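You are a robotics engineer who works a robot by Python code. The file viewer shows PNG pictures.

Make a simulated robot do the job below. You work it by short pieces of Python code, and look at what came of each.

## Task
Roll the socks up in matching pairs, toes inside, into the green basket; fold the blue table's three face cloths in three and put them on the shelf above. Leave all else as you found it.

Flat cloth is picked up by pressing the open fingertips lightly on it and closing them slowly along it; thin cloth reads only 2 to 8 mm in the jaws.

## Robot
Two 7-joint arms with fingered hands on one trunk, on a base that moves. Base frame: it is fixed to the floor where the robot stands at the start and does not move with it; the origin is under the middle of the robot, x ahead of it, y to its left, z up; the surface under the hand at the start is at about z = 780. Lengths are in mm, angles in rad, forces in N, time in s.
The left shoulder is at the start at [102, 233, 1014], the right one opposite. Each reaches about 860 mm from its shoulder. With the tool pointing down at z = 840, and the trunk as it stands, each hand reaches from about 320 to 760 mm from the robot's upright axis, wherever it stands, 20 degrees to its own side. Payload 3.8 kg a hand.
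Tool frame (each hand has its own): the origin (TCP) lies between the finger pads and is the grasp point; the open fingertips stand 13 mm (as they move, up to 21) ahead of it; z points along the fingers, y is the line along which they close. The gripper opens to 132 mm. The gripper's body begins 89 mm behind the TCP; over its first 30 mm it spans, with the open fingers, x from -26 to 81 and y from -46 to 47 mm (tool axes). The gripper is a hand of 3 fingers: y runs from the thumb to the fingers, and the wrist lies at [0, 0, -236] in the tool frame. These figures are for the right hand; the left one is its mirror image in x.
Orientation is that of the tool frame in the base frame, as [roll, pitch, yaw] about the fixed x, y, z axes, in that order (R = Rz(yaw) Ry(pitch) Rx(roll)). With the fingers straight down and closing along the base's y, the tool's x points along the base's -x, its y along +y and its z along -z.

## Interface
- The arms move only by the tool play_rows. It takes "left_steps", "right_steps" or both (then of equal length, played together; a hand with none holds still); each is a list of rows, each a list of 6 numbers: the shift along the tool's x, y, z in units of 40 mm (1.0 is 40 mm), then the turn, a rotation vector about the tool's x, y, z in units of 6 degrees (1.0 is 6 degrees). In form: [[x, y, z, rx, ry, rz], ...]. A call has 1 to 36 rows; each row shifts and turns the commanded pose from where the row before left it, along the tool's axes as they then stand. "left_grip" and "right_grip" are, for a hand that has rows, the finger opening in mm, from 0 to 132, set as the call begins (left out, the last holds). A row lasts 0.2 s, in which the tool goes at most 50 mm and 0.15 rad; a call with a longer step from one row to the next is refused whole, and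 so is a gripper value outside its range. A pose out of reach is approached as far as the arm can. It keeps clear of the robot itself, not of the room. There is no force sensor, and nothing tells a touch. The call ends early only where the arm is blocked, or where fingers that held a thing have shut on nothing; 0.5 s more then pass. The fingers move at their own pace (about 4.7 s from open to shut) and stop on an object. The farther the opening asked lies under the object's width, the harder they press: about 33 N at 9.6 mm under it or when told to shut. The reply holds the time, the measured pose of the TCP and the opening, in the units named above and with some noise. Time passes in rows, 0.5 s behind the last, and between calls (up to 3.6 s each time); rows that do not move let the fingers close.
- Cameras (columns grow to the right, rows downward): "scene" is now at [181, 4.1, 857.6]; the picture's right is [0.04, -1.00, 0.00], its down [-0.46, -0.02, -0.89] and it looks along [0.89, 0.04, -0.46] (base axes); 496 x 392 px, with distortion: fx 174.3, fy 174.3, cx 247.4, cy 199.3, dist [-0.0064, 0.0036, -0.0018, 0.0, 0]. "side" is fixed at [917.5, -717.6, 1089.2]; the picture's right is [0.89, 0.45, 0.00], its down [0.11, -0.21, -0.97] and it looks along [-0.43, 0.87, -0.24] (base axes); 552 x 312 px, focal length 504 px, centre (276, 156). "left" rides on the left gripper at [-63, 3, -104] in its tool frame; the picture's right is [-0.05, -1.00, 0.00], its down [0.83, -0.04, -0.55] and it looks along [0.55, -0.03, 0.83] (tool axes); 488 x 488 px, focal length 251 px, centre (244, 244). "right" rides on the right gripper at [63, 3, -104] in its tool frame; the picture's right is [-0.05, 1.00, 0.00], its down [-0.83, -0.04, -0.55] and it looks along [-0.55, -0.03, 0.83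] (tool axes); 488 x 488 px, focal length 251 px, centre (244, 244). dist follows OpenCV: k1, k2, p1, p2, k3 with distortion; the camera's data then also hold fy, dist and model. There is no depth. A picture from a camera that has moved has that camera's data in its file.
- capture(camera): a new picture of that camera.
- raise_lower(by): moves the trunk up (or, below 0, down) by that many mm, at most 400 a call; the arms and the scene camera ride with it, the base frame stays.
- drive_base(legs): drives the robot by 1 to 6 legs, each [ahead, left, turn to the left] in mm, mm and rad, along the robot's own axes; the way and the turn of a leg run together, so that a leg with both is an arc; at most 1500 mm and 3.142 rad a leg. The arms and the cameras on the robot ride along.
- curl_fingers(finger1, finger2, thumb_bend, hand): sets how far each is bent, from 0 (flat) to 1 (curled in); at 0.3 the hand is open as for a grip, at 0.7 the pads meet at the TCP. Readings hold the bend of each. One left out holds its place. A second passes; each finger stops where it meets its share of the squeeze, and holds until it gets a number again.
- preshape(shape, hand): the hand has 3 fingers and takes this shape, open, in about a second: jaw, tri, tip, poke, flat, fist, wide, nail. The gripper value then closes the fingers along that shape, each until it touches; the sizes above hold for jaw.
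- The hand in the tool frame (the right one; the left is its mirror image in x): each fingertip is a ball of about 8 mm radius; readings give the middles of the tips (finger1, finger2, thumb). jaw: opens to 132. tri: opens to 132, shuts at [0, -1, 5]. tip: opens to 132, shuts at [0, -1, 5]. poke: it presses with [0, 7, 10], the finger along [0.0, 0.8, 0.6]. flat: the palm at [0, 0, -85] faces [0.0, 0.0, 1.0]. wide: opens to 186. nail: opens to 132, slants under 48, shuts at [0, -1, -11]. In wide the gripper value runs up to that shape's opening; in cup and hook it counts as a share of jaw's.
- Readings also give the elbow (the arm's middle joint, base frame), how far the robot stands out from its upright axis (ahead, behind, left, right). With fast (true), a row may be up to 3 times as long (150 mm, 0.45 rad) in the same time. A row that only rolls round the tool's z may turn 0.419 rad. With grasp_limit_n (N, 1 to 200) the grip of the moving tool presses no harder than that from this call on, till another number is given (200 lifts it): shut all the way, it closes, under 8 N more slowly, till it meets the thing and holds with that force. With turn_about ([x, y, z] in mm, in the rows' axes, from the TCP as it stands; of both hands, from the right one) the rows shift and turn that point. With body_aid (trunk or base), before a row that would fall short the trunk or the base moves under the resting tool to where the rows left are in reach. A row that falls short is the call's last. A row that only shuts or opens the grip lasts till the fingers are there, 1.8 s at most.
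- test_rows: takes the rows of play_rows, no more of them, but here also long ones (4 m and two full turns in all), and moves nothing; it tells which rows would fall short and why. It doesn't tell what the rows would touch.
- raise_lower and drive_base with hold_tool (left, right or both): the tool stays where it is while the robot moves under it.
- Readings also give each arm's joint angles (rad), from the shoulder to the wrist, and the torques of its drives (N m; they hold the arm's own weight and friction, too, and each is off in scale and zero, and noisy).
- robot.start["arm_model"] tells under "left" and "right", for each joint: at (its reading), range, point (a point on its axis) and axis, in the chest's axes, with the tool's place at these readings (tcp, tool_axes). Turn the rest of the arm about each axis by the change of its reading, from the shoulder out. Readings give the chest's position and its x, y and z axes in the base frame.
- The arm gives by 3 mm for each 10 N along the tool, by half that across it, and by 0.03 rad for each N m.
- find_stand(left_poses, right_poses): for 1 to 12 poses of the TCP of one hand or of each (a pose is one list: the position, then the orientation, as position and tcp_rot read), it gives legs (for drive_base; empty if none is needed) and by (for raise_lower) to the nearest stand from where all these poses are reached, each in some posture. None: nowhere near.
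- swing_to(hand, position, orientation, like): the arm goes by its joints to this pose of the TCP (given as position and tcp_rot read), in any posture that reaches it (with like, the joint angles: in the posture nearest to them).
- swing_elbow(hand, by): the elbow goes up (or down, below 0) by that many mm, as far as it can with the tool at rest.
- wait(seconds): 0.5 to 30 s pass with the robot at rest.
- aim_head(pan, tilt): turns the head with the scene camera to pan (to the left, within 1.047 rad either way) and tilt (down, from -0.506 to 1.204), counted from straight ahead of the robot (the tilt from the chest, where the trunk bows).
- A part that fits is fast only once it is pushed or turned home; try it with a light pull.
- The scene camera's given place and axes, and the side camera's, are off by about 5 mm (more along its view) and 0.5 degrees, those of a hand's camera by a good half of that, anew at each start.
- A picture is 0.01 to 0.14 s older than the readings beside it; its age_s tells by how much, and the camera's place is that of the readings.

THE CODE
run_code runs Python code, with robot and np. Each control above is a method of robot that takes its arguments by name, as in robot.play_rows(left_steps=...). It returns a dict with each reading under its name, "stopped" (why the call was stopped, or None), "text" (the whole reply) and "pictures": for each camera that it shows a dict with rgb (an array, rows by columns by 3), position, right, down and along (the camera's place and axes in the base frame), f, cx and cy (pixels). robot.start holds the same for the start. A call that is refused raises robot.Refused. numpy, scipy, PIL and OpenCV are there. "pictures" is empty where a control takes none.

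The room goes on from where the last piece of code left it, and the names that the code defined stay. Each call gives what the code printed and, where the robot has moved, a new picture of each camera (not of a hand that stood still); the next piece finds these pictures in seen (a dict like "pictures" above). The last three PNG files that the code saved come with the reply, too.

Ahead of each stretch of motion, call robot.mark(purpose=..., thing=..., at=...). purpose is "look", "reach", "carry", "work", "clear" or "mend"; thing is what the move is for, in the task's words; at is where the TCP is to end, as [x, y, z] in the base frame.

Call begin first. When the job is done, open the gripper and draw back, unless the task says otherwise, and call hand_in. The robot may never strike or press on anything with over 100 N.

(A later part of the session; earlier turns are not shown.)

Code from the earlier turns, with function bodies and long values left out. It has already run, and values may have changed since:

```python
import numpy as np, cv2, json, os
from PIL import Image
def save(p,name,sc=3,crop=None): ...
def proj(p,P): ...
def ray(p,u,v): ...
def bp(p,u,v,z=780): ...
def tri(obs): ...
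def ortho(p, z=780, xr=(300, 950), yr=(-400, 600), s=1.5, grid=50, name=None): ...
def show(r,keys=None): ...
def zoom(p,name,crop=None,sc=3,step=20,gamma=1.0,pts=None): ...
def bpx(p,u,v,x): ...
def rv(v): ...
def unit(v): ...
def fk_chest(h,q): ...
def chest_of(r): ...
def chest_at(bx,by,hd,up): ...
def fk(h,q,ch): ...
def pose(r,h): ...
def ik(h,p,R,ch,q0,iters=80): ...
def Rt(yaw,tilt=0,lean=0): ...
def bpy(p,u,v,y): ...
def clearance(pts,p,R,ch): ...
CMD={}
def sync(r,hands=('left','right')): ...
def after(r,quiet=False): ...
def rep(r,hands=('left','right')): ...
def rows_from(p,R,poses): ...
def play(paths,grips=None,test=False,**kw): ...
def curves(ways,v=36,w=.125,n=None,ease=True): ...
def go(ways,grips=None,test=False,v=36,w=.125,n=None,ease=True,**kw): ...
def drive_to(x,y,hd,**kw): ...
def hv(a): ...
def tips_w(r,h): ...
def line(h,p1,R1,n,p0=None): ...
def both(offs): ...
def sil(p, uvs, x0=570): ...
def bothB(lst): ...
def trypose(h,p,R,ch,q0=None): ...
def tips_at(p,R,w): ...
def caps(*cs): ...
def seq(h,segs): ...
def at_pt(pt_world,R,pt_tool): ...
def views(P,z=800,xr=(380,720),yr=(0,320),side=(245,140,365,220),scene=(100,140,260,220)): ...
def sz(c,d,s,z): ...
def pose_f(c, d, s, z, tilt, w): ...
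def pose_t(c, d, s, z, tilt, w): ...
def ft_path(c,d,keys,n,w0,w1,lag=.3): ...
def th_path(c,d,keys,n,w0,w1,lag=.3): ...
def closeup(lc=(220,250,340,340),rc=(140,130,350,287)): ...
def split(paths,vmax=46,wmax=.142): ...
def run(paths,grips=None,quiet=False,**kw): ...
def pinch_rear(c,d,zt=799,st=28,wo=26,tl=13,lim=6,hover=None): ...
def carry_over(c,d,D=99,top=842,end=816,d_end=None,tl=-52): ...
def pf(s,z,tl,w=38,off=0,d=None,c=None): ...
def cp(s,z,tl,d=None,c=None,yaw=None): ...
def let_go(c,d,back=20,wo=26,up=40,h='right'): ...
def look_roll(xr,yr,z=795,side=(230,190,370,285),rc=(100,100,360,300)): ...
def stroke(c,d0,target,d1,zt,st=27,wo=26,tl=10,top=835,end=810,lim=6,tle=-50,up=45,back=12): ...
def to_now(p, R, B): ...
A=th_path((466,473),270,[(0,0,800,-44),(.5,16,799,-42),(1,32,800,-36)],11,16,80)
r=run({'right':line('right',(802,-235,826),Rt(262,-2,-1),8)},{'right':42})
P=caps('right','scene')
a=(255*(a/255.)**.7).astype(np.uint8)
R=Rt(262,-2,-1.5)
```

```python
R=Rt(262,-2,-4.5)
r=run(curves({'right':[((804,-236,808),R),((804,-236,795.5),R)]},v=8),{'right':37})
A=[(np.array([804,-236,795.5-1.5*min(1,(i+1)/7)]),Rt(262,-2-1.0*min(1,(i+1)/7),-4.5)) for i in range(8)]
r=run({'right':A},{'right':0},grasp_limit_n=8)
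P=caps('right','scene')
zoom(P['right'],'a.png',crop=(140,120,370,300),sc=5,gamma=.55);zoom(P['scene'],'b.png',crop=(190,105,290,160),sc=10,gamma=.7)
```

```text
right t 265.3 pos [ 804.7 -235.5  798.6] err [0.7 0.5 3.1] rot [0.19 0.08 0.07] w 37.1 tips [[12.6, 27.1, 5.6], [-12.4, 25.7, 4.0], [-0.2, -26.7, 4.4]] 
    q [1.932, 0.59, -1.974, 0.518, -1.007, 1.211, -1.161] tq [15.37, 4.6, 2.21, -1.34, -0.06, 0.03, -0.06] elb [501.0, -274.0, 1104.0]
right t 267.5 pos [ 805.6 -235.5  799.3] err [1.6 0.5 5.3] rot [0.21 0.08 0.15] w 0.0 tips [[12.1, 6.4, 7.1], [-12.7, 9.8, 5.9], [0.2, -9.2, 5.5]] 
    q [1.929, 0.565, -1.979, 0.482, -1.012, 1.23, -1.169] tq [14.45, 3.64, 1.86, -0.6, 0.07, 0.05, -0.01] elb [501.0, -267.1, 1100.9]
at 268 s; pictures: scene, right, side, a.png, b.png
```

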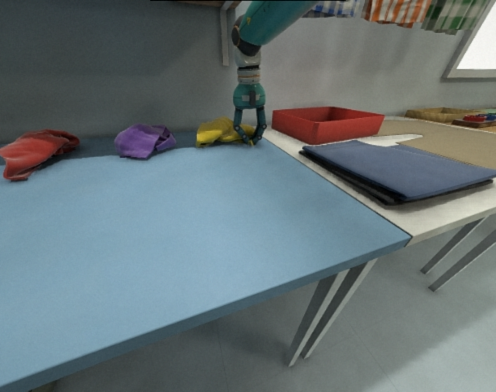

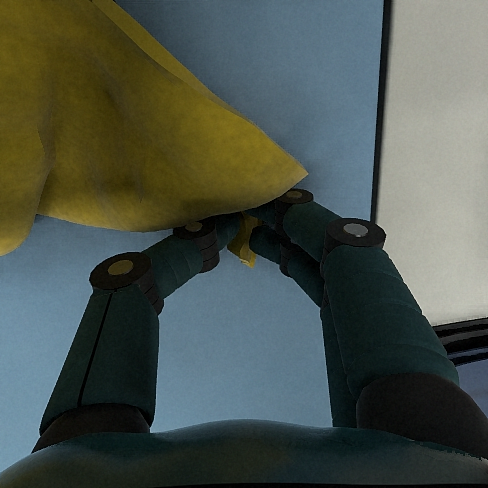

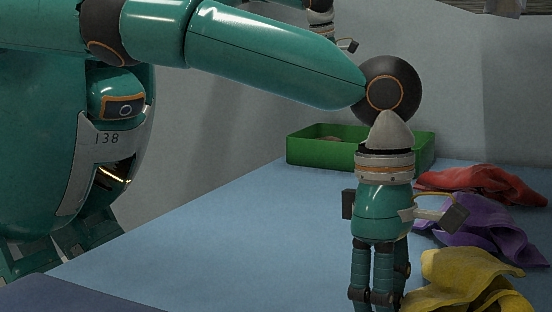

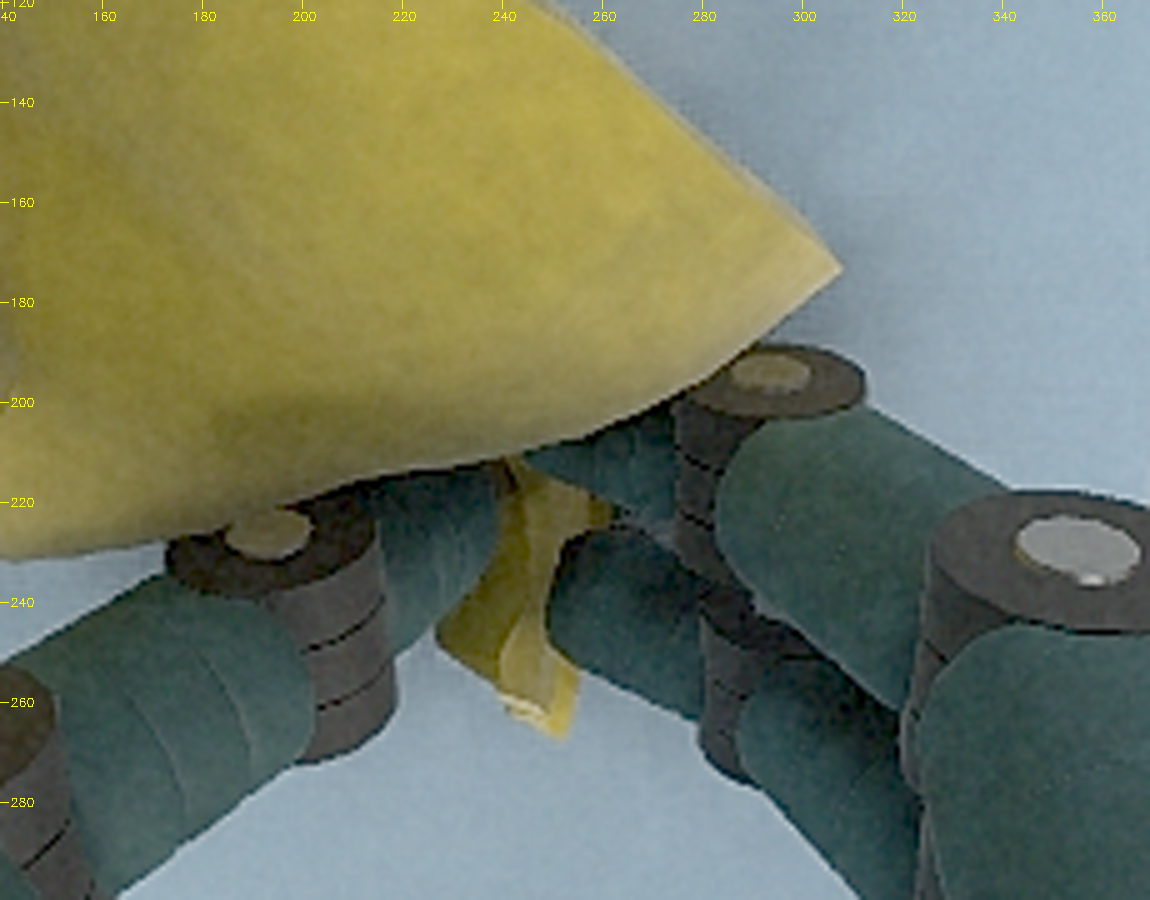

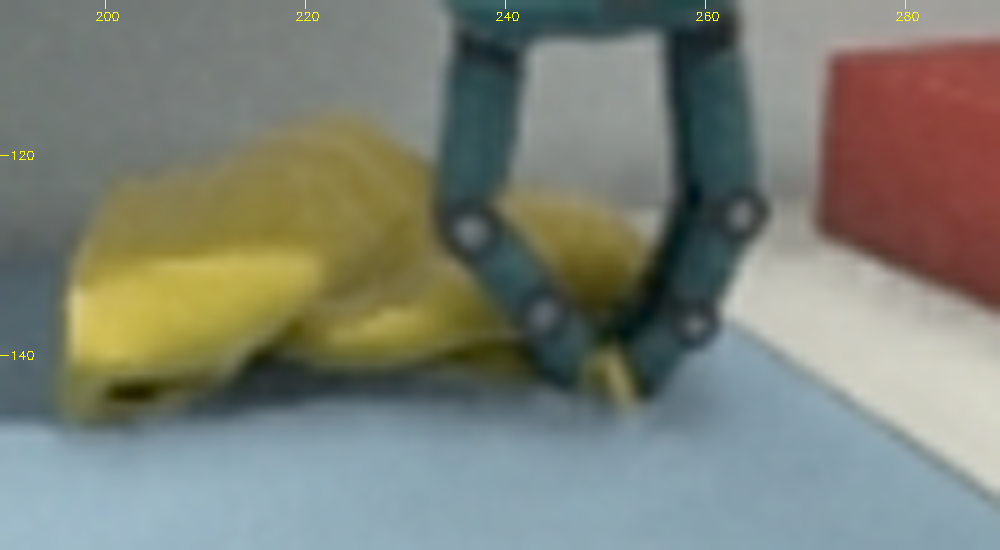

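```python
robot.mark(purpose='carry',thing='yellow face cloth, lifted by a corner to open it out',at=[590,-90,1190])
A=line('right',(803,-236,802),Rt(262,-3,-4.5),3)
keep=CMD['right'];CMD['right']=A[-1]
Bq=curves({'right':[((790,-235,822),Rt(263,-2,-10)),((745,-222,885),Rt(266,0,-22))]},v=16,w=.1)['right'];CMD['right']=keep
r=run({'right':A+Bq})
P=caps('right','scene')
zoom(P['right'],'a.png',crop=(100,60,400,320),sc=4,gamma=.6);zoom(P['scene'],'b.png',crop=(170,70,290,170),sc=8,gamma=.7)
```

```text
right t 270.3 pos [ 745.5 -222.4  885.6] err [ 0.5 -0.4  0.6] rot [-0.05  0.   -0.1 ] w 0.0 tips [[12.2, 5.5, 6.4], [-12.5, 8.2, 5.1], [0.2, -8.3, 4.7]] 
    q [2.313, 1.028, -2.149, 1.569, -1.464, 0.824, -0.513] tq [15.18, 1.42, 5.25, -2.22, -0.25, -0.23, -0.08] elb [447.0, -379.0, 1240.9]
at 270 s; pictures: scene, right, side, a.png, b.png
```

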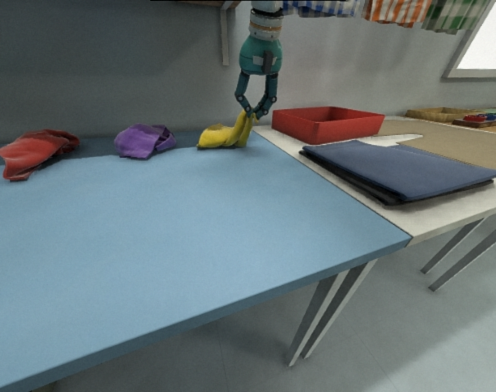

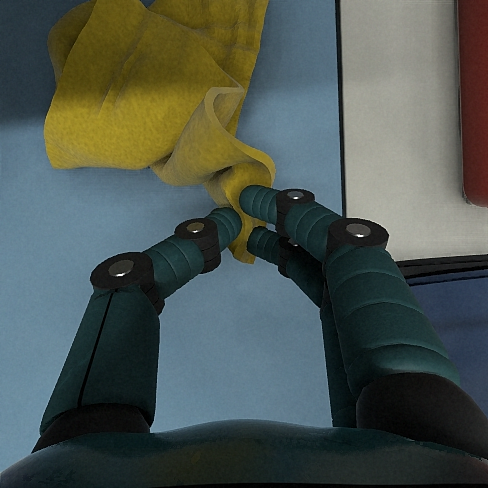

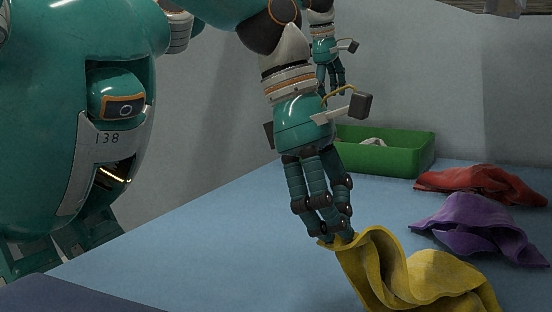

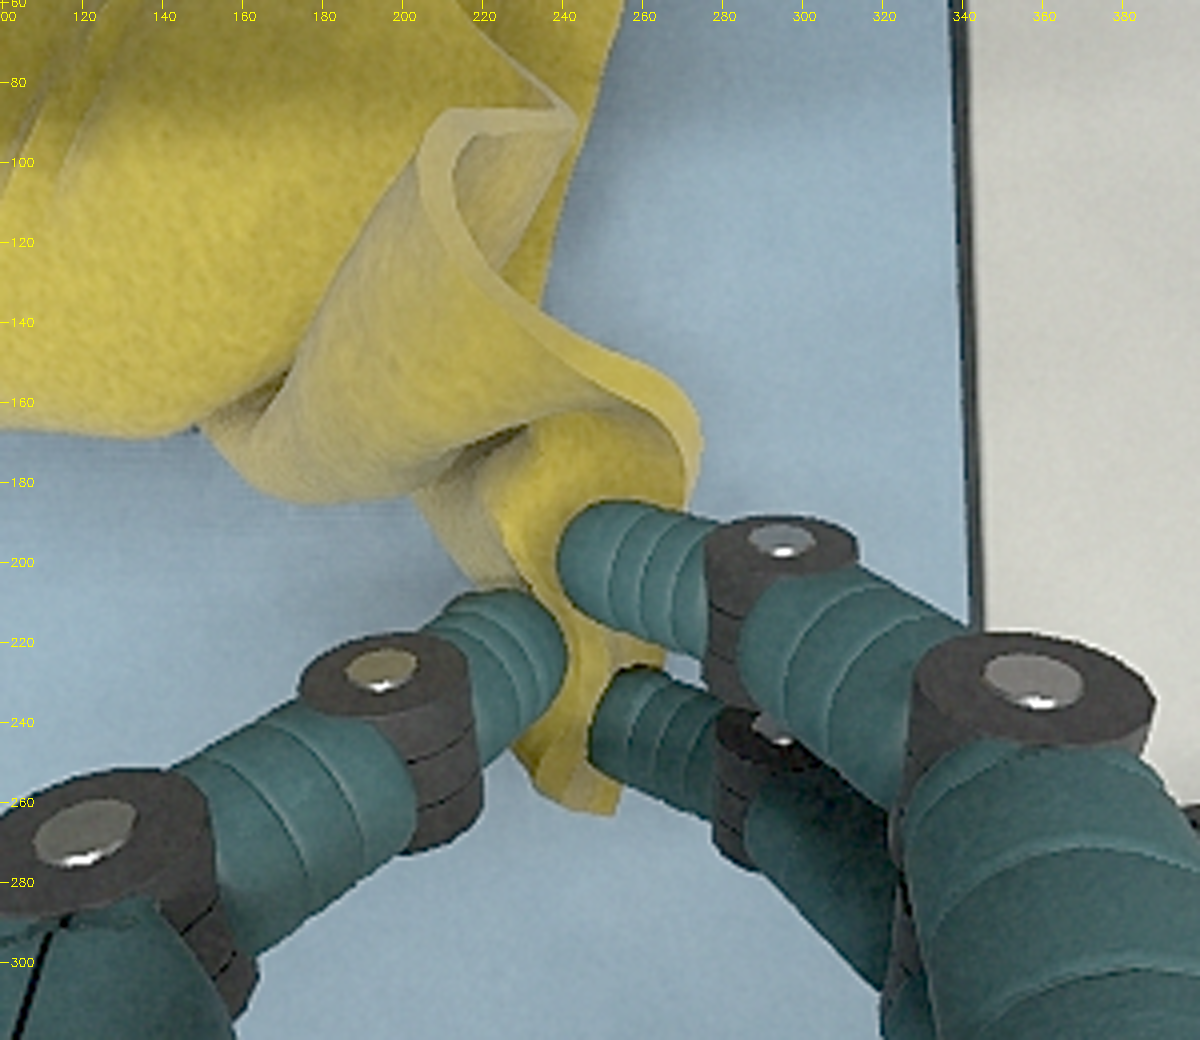

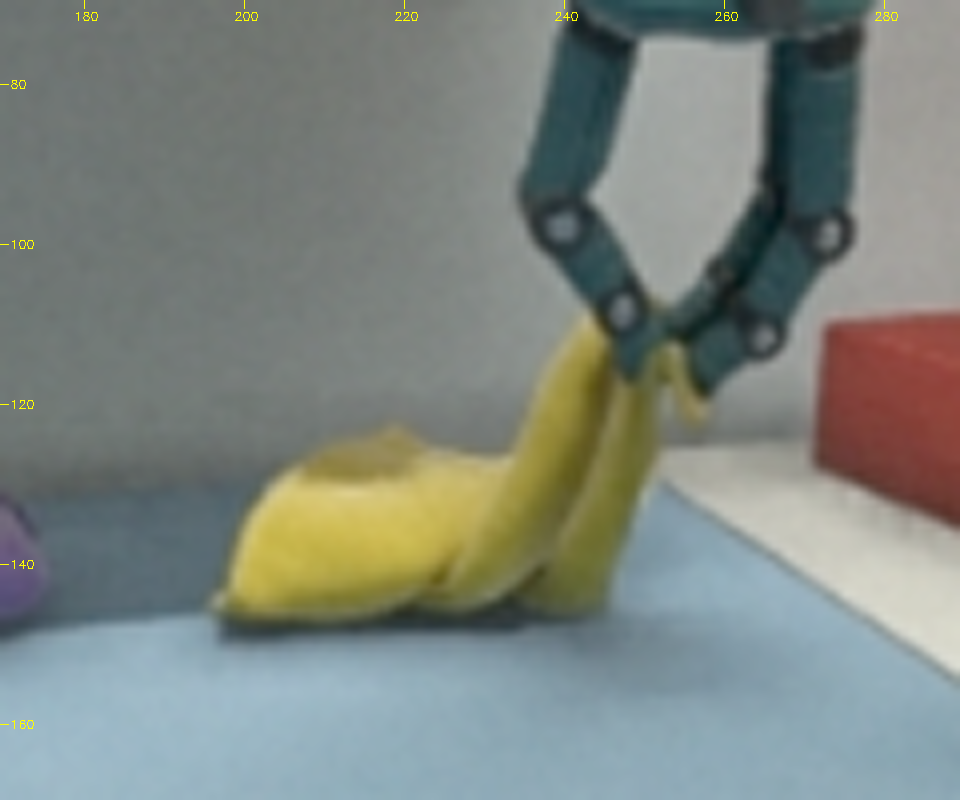

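```python
W={'right':[((690,-195,985),Rt(270,0,-27)),((630,-130,1110),Rt(270,0,-25)),((605,-100,1200),Rt(270,0,-22))],
   'left':[((510,380,955),Rt(115,-8,-8)),((555,280,965),Rt(150,-3,-30)),((585,210,965),Rt(175,0,-52))]}
r=run(curves(W,v=26,w=.125),{'left':66})
P=caps('left','right','scene','side')
```

```text
right t 274.2 pos [ 605.6 -100.  1200. ] err [0.6 0.  0. ] rot [-0.01  0.   -0.21] w 0.0 tips [[12.2, 5.5, 6.4], [-12.0, 6.8, 5.1], [0.2, -8.3, 4.7]] 
    q [2.7, 1.045, -1.576, 1.618, -1.196, 1.606, -0.436] tq [11.88, 0.45, 5.19, -2.35, -0.54, -0.21, 0.01] elb [386.2, -357.9, 1343.0]
left t 274.2 pos [586.4 210.8 964.9] err [ 1.4  0.8 -0.1] rot [0.1  0.03 0.17] w 65.5 tips [[-12.1, 41.7, 5.0], [12.6, 41.0, 5.4], [0.2, -42.5, 4.4]] 
    q [1.419, 1.515, -1.005, 1.66, -0.62, 1.21, 0.204] tq [9.99, 8.27, 7.33, -0.5, 0.53, -0.17, -0.03] elb [327.2, 512.2, 1126.9]
at 275 s; pictures: scene, right, left, side
```

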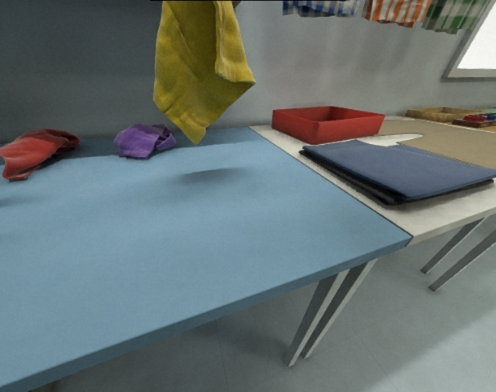

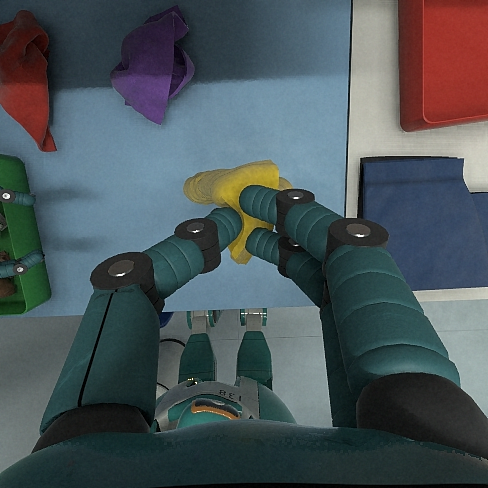

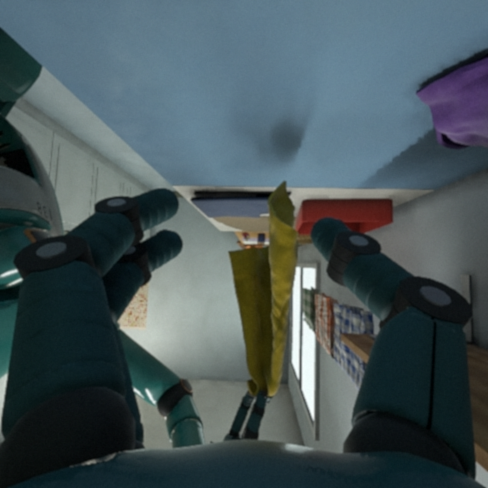

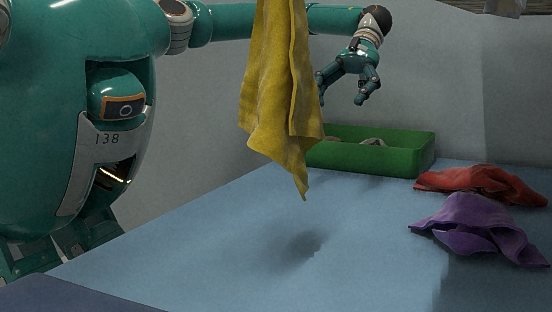

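```python
H=P
a=zoom(P['scene'],None,crop=(130,0,280,160),sc=6,gamma=.55);b=zoom(P['side'],None,crop=(220,50,350,210),sc=6,gamma=.6)
Image.fromarray(np.hstack([a,b])).save('a.png')
zoom(P['left'],'b.png',crop=(190,160,340,440),sc=4,gamma=.5)
zoom(P['right'],'c.png',crop=(160,130,330,280),sc=6,gamma=.8)
```

```text
at 275 s; pictures: a.png, b.png, c.png
```

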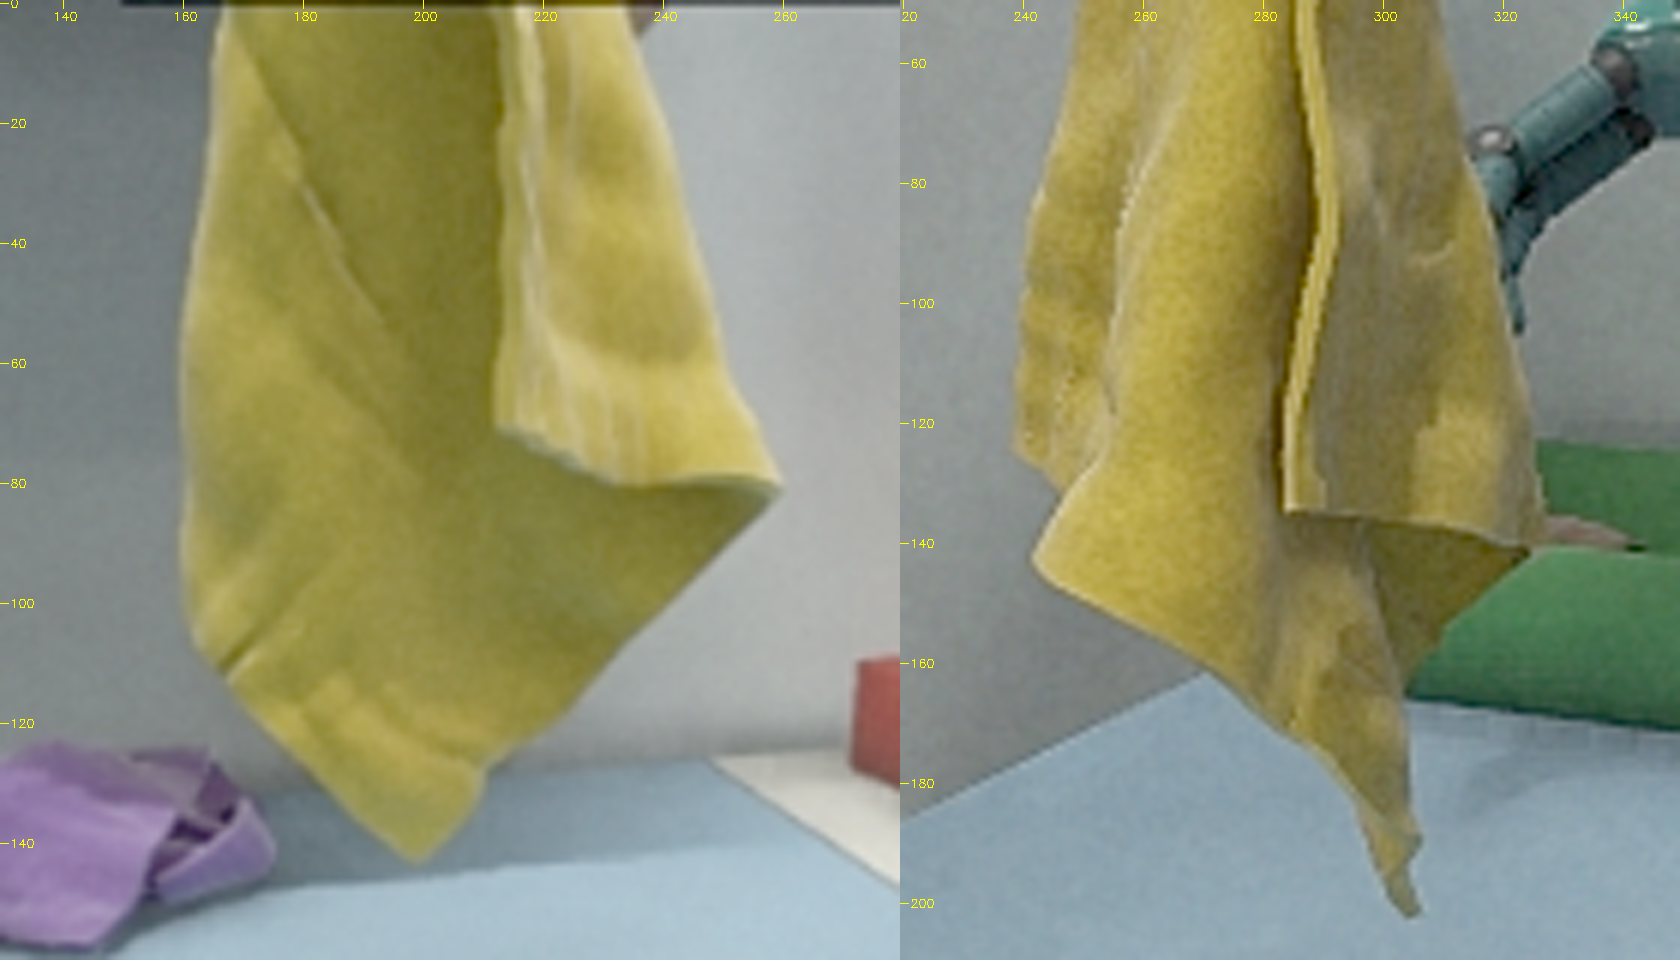

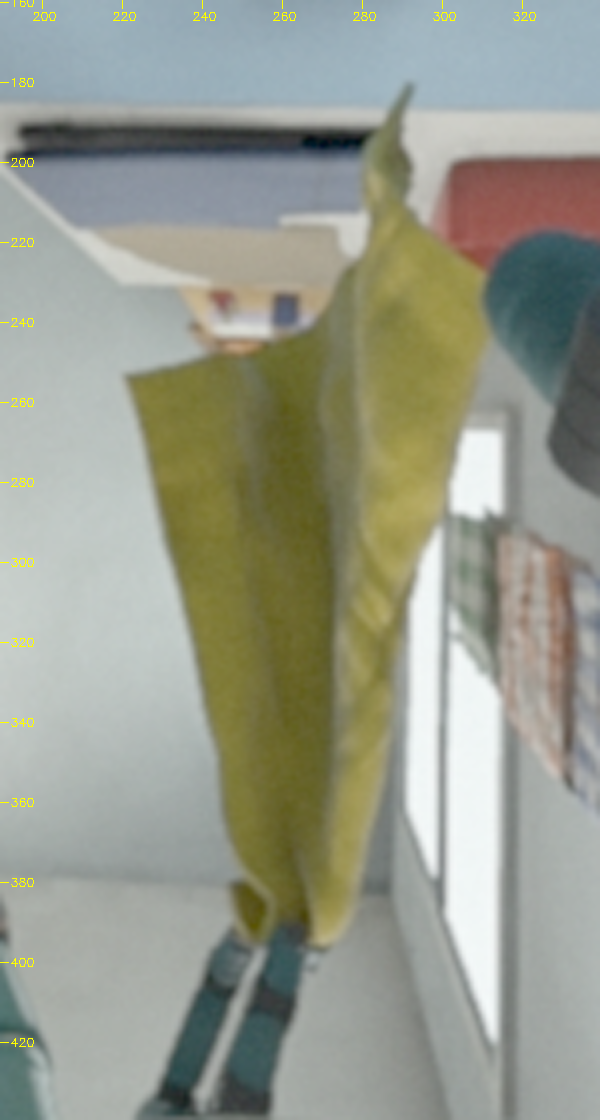

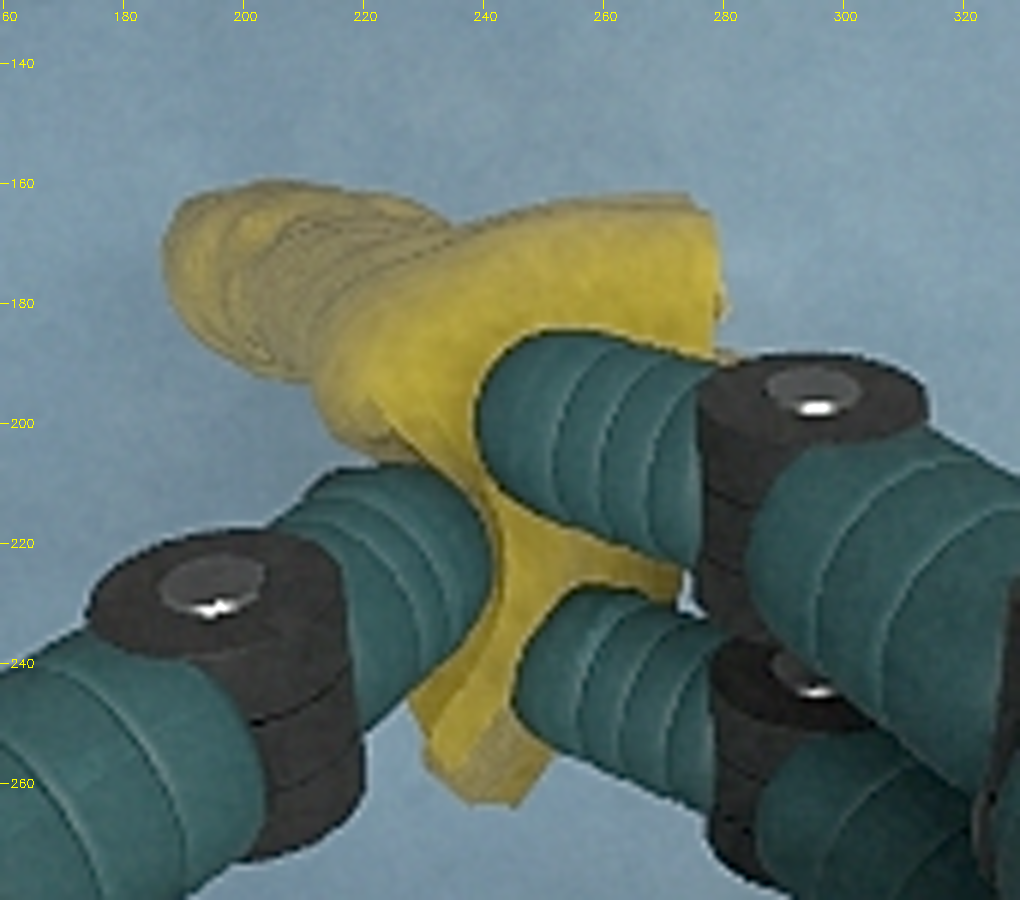

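```python
print('E',tri([(H['scene'],212,71),(H['side'],239,125),(H['left'],221,254)]))
print('low',tri([(H['scene'],199,143),(H['side'],305,202),(H['left'],292,181)]))
print('fold',tri([(H['scene'],259.5,80.5),(H['side'],242,143)]))
P=caps('left','scene','side');H=P
a=zoom(P['scene'],None,crop=(130,0,280,160),sc=6,gamma=.55);b=zoom(P['side'],None,crop=(220,50,350,210),sc=6,gamma=.6)
Image.fromarray(np.hstack([a,b])).save('a.png')
zoom(P['left'],'b.png',crop=(190,160,340,440),sc=4,gamma=.5)
```

```text
E (array([534.96, -82.97, 960.55]), [3.9277128614374854, 4.199229476253581, 7.020469584098676])
low (array([641.06, -64.43, 846.22]), [2.38059591433421, 2.5864267611542764, 2.9709560396622434])
fold (array([ 591.85, -167.28,  948.95]), [3.1433548222041665, 3.143354822204372])
at 279 s; pictures: a.png, b.png
```

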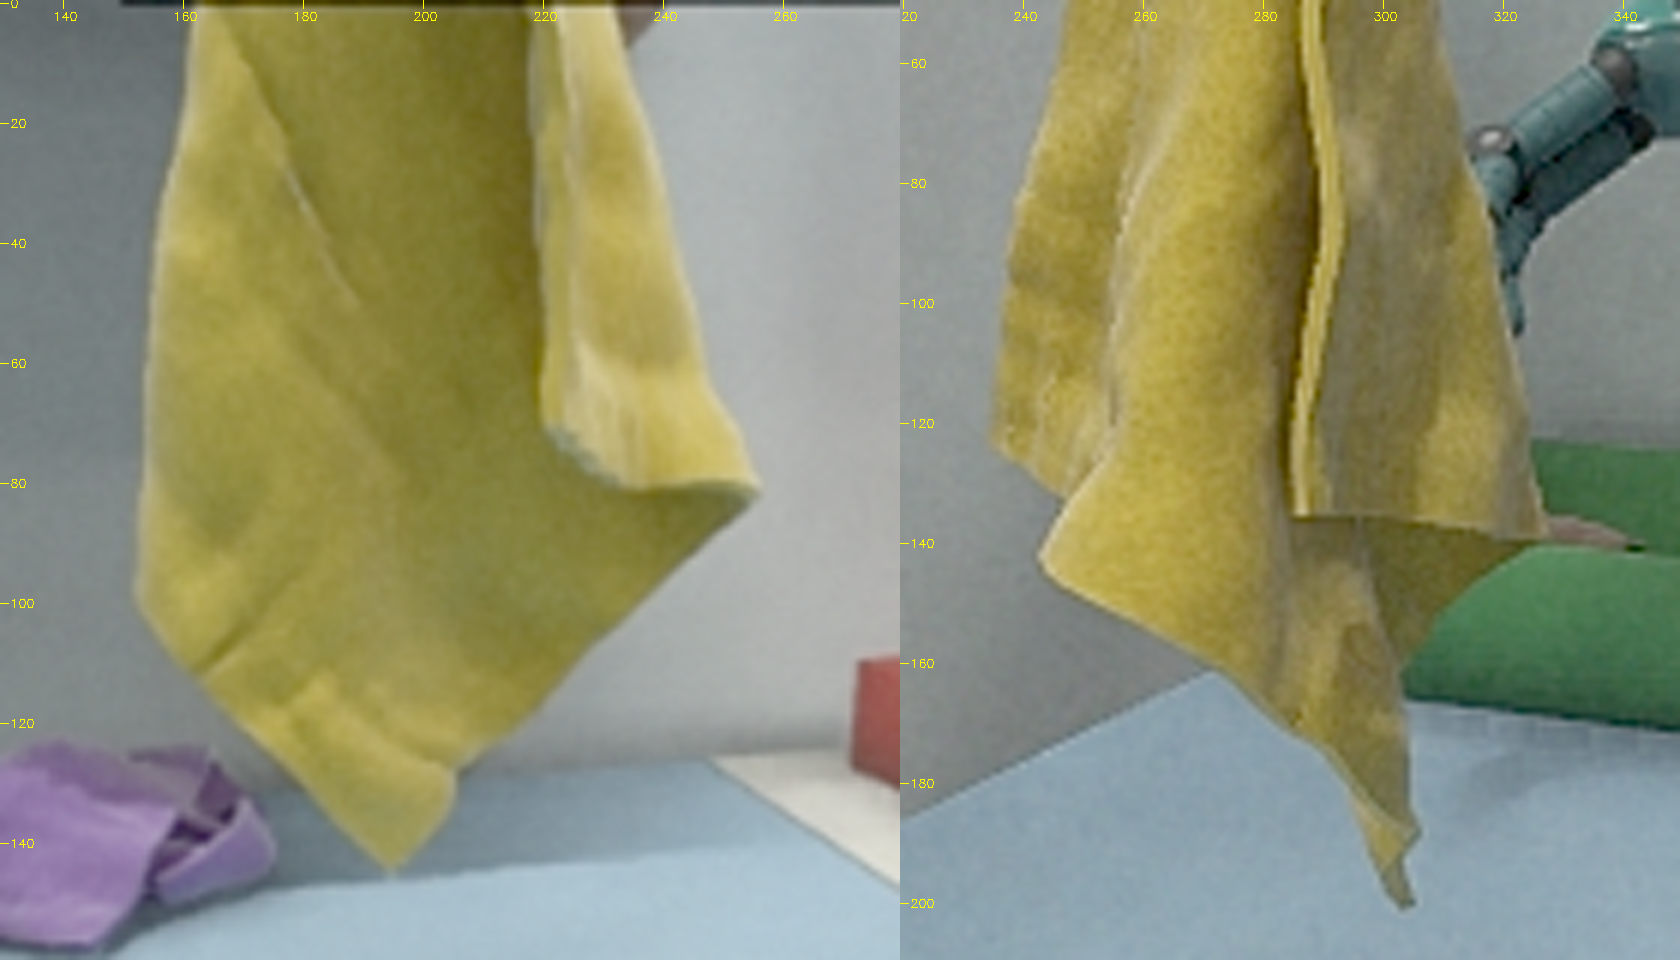

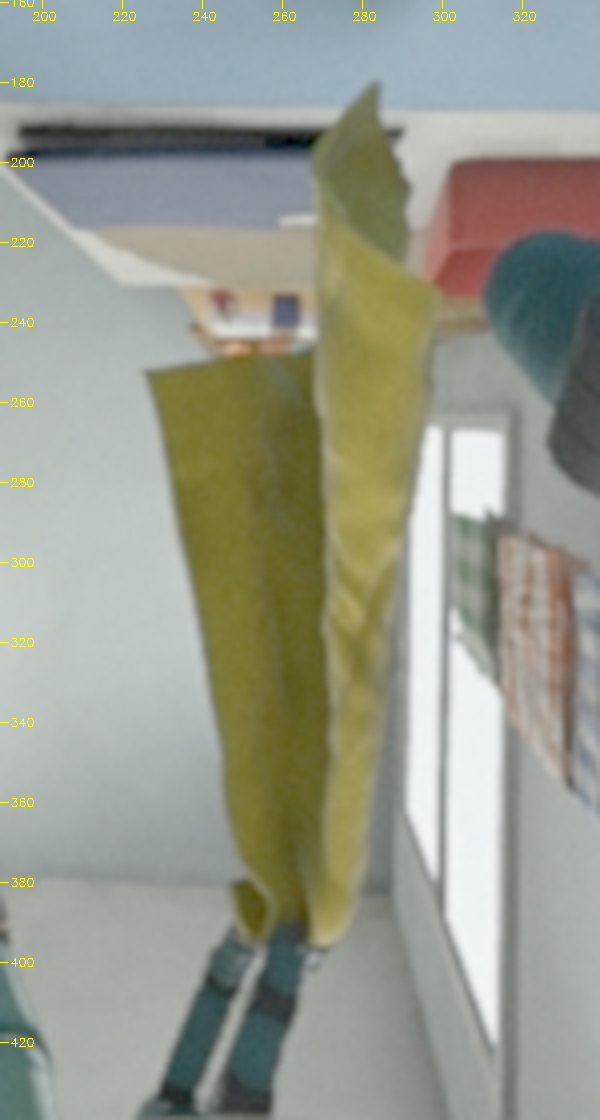

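```python
robot.mark(purpose='reach',thing='yellow face cloth (second corner)',at=[585,-50,972])
W={'right':[((610,-100,1200),Rt(212,0,-16))],'left':[((578,60,990),Rt(185,0,-68))]}
r=run(curves(W,v=26,w=.075))
def hangviews(sc=(110,0,280,160),sd=(220,50,390,210),lc=(130,100,380,400),h='left'):
    P=caps(h,'scene','side')
    a=zoom(P['scene'],None,crop=sc,sc=5,gamma=.55);b=zoom(P['side'],None,crop=sd,sc=5,gamma=.6);m=min(len(a),len(b))
    Image.fromarray(np.hstack([a[:m],b[:m]])).save('a.png')
    zoom(P[h],'b.png',crop=lc,sc=3.5,gamma=.5);return P
H=hangviews()
```

```text
right t 282.8 pos [ 611.   -99.7 1199.3] err [ 1.   0.3 -0.7] rot [-0.09  0.1   0.2 ] w 0.0 tips [[12.6, 7.3, 6.1], [-12.0, 8.5, 5.6], [0.0, -8.1, 4.3]] 
    q [2.74, 0.784, -1.749, 1.248, -1.059, 1.852, 0.384] tq [13.48, 2.26, 4.45, -3.02, -0.32, 0.27, -0.1] elb [402.0, -276.1, 1356.9]
left t 282.8 pos [579.3  60.1 989.2] err [ 1.3  0.1 -0.8] rot [-0.17 -0.16  0.03] w 65.5 tips [[-12.1, 41.7, 5.0], [12.6, 41.0, 5.4], [0.2, -42.5, 4.4]] 
    q [1.389, 1.375, -0.988, 1.965, -0.628, 0.648, 0.45] tq [10.68, 6.88, 7.18, 0.43, 0.29, -0.51, 0.06] elb [354.9, 495.0, 1097.0]
at 283 s; pictures: scene, right, left, side, a.png, b.png
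```

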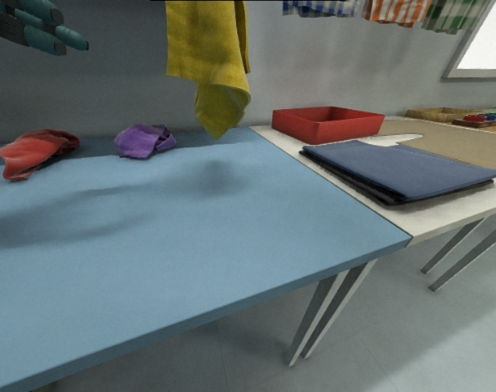

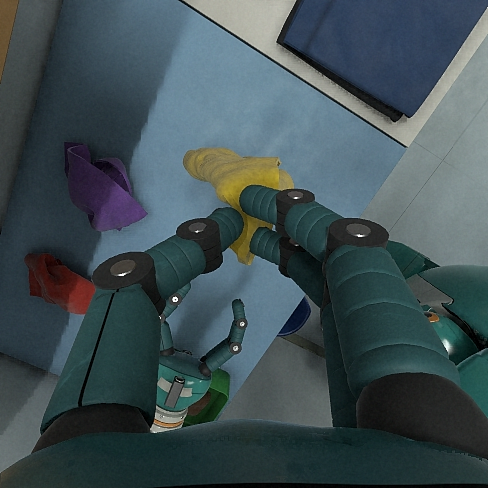

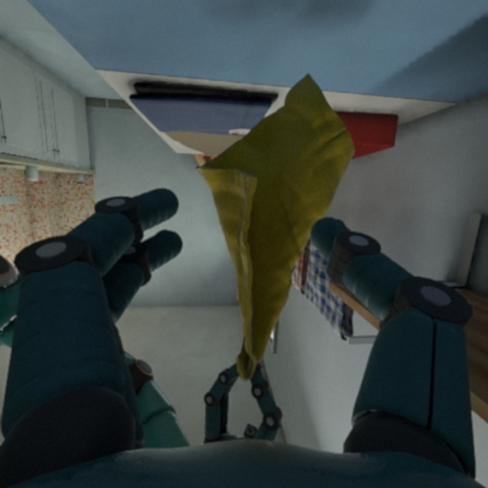

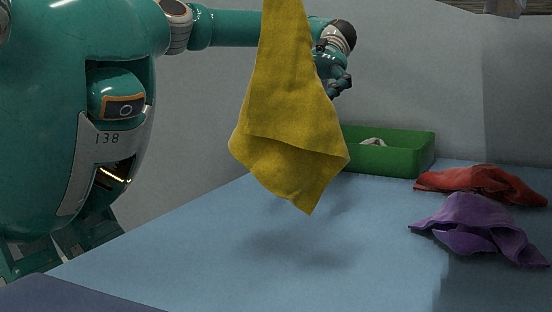

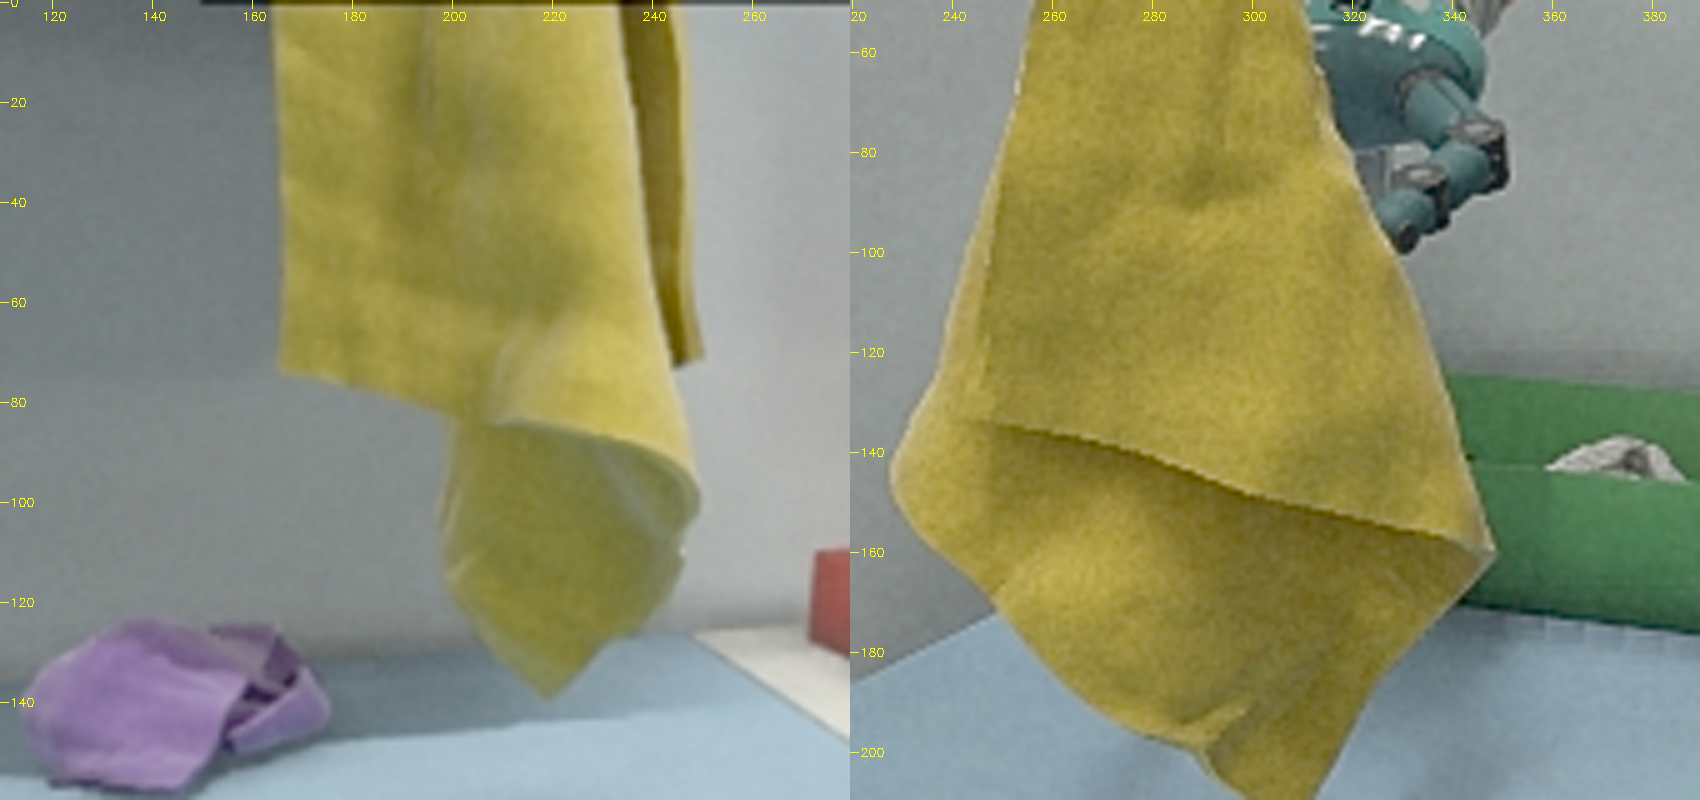

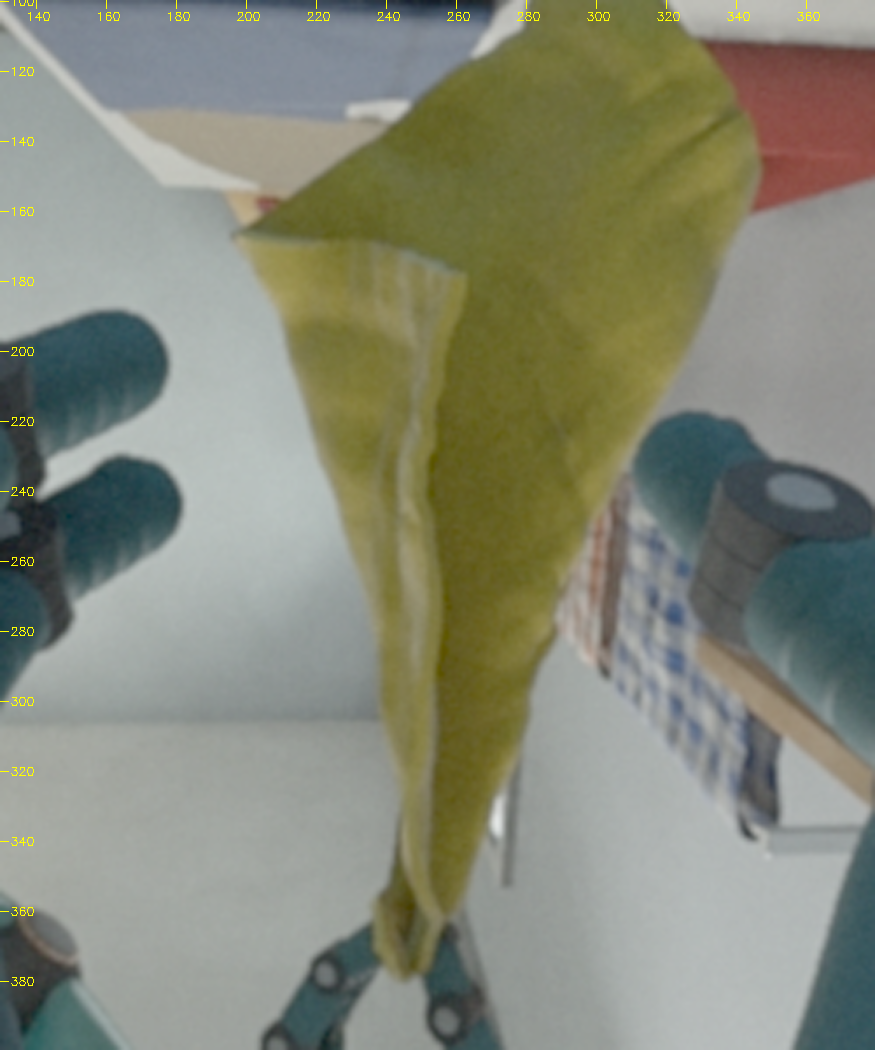

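```python
print('E',tri([(H['scene'],165,74),(H['left'],262,178)]))
print('lower edge',tri([(H['scene'],200,82),(H['left'],236,168)]))
print('up',tri([(H['scene'],166,50),(H['left'],254,222)]))
print('up',tri([(H['scene'],165,10),(H['left'],254,272)]))
H=hangviews()
```

```text
E (array([602.28, -30.79, 956.76]), [1.9726492963705606, 1.9726492963706155])
lower edge (array([583.61, -74.83, 946.82]), [1.1181058487073456, 1.118105848707549])
up (array([599.21, -37.69, 988.  ]), [7.9840926488405675, 7.984092648840619])
up (array([ 603.89,  -43.26, 1030.05]), [13.118712237793886, 13.118712237794202])
at 286 s; pictures: a.png, b.png
```

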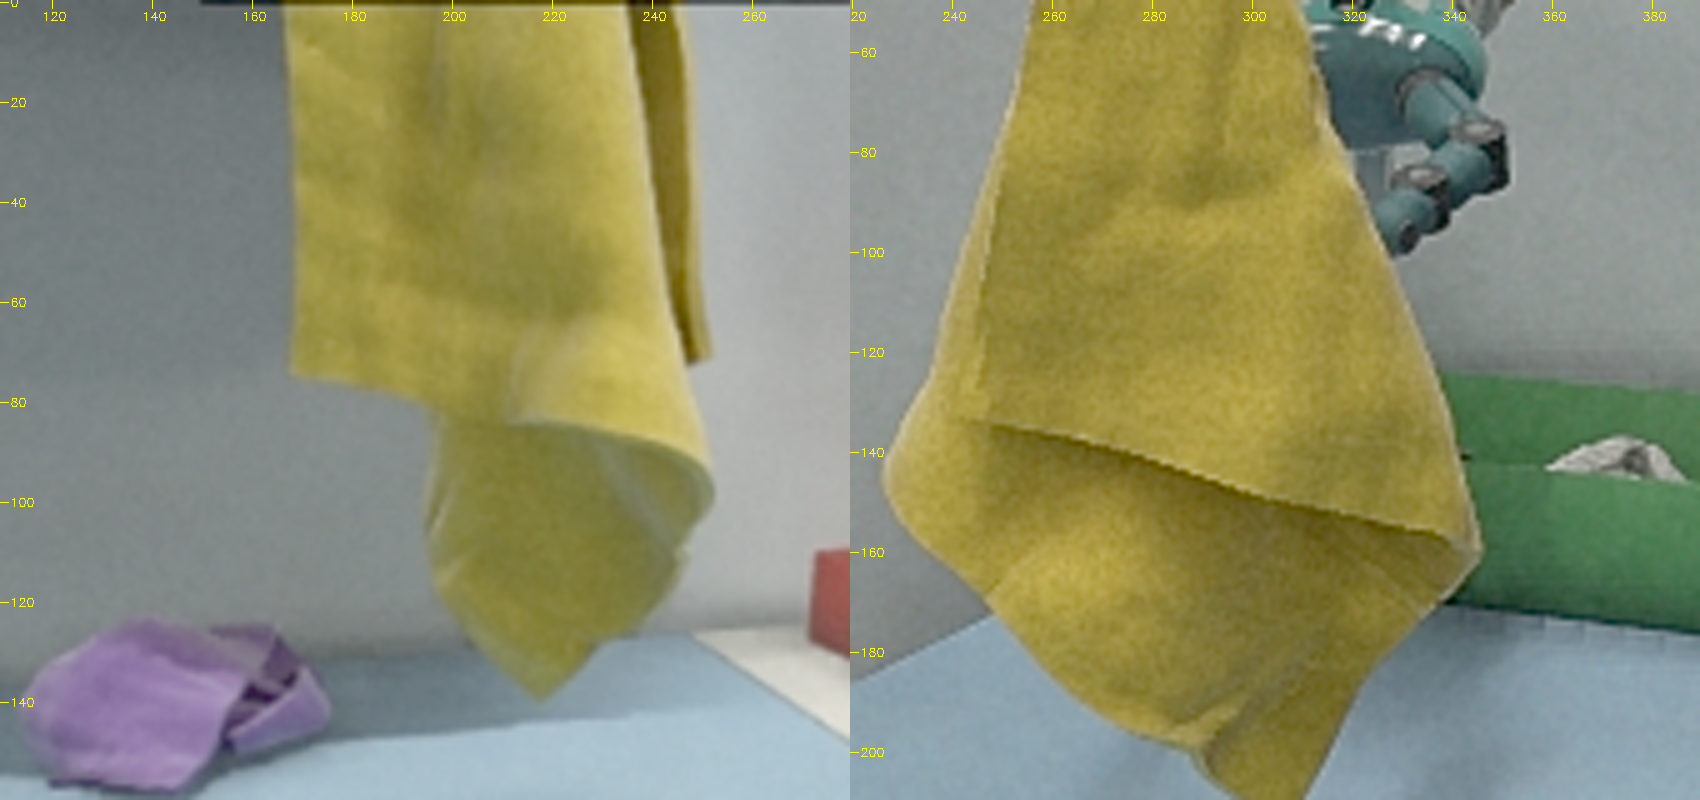

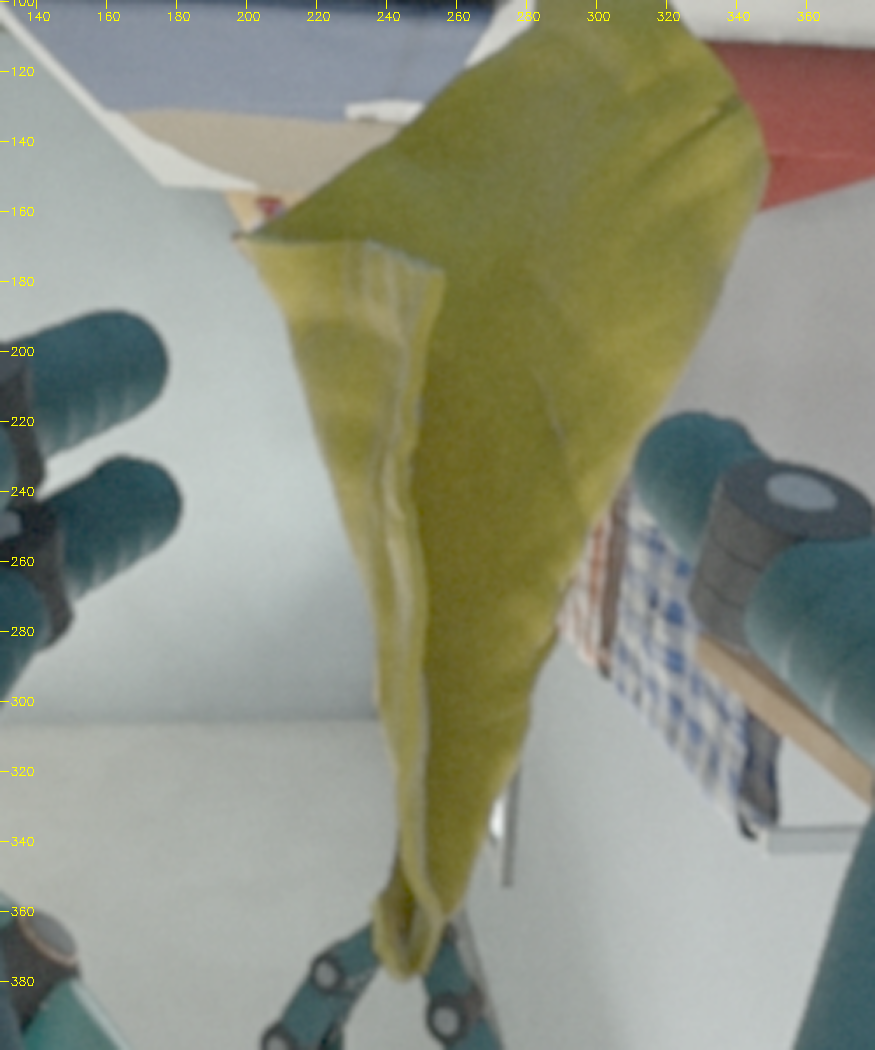

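```python
R=Rt(172,0,-70)
A=curves({'left':[((594,-5,985),Rt(176,0,-70)),((593,-50,975),R)]},v=20,w=.1)['left']
r=run({'left':A},{'left':40})
P=caps('left','scene');zoom(P['left'],'c.png',crop=(130,100,380,400),sc=3.5,gamma=.5)
r=run({'left':[CMD['left']]*8},{'left':0},grasp_limit_n=7)
H=hangviews()
```

```text
left t 287.7 pos [593.7 -49.8 974.7] err [ 0.7  0.2 -0.3] rot [-0.07  0.07 -0.01] w 40.0 tips [[-11.5, 28.3, 5.2], [12.1, 27.8, 5.6], [-0.6, -28.8, 4.5]] 
    q [1.538, 0.984, -1.079, 1.676, -0.665, 0.784, 0.38] tq [14.03, 5.34, 7.66, 0.85, 0.45, -0.33, -0.01] elb [438.9, 404.0, 1058.0]
left t 291.6 pos [593.8 -49.8 974.7] err [ 0.8  0.2 -0.3] rot [-0.07  0.07 -0.01] w 0.0 tips [[-12.8, 7.0, 5.5], [11.8, 6.4, 6.7], [-0.1, -10.1, 4.5]] 
    q [1.538, 0.986, -1.079, 1.676, -0.665, 0.784, 0.382] tq [14.32, 5.05, 7.66, 0.83, 0.46, -0.39, 0.0] elb [438.9, 404.0, 1058.0]
at 292 s; pictures: scene, left, side, c.png, a.png, b.png
```

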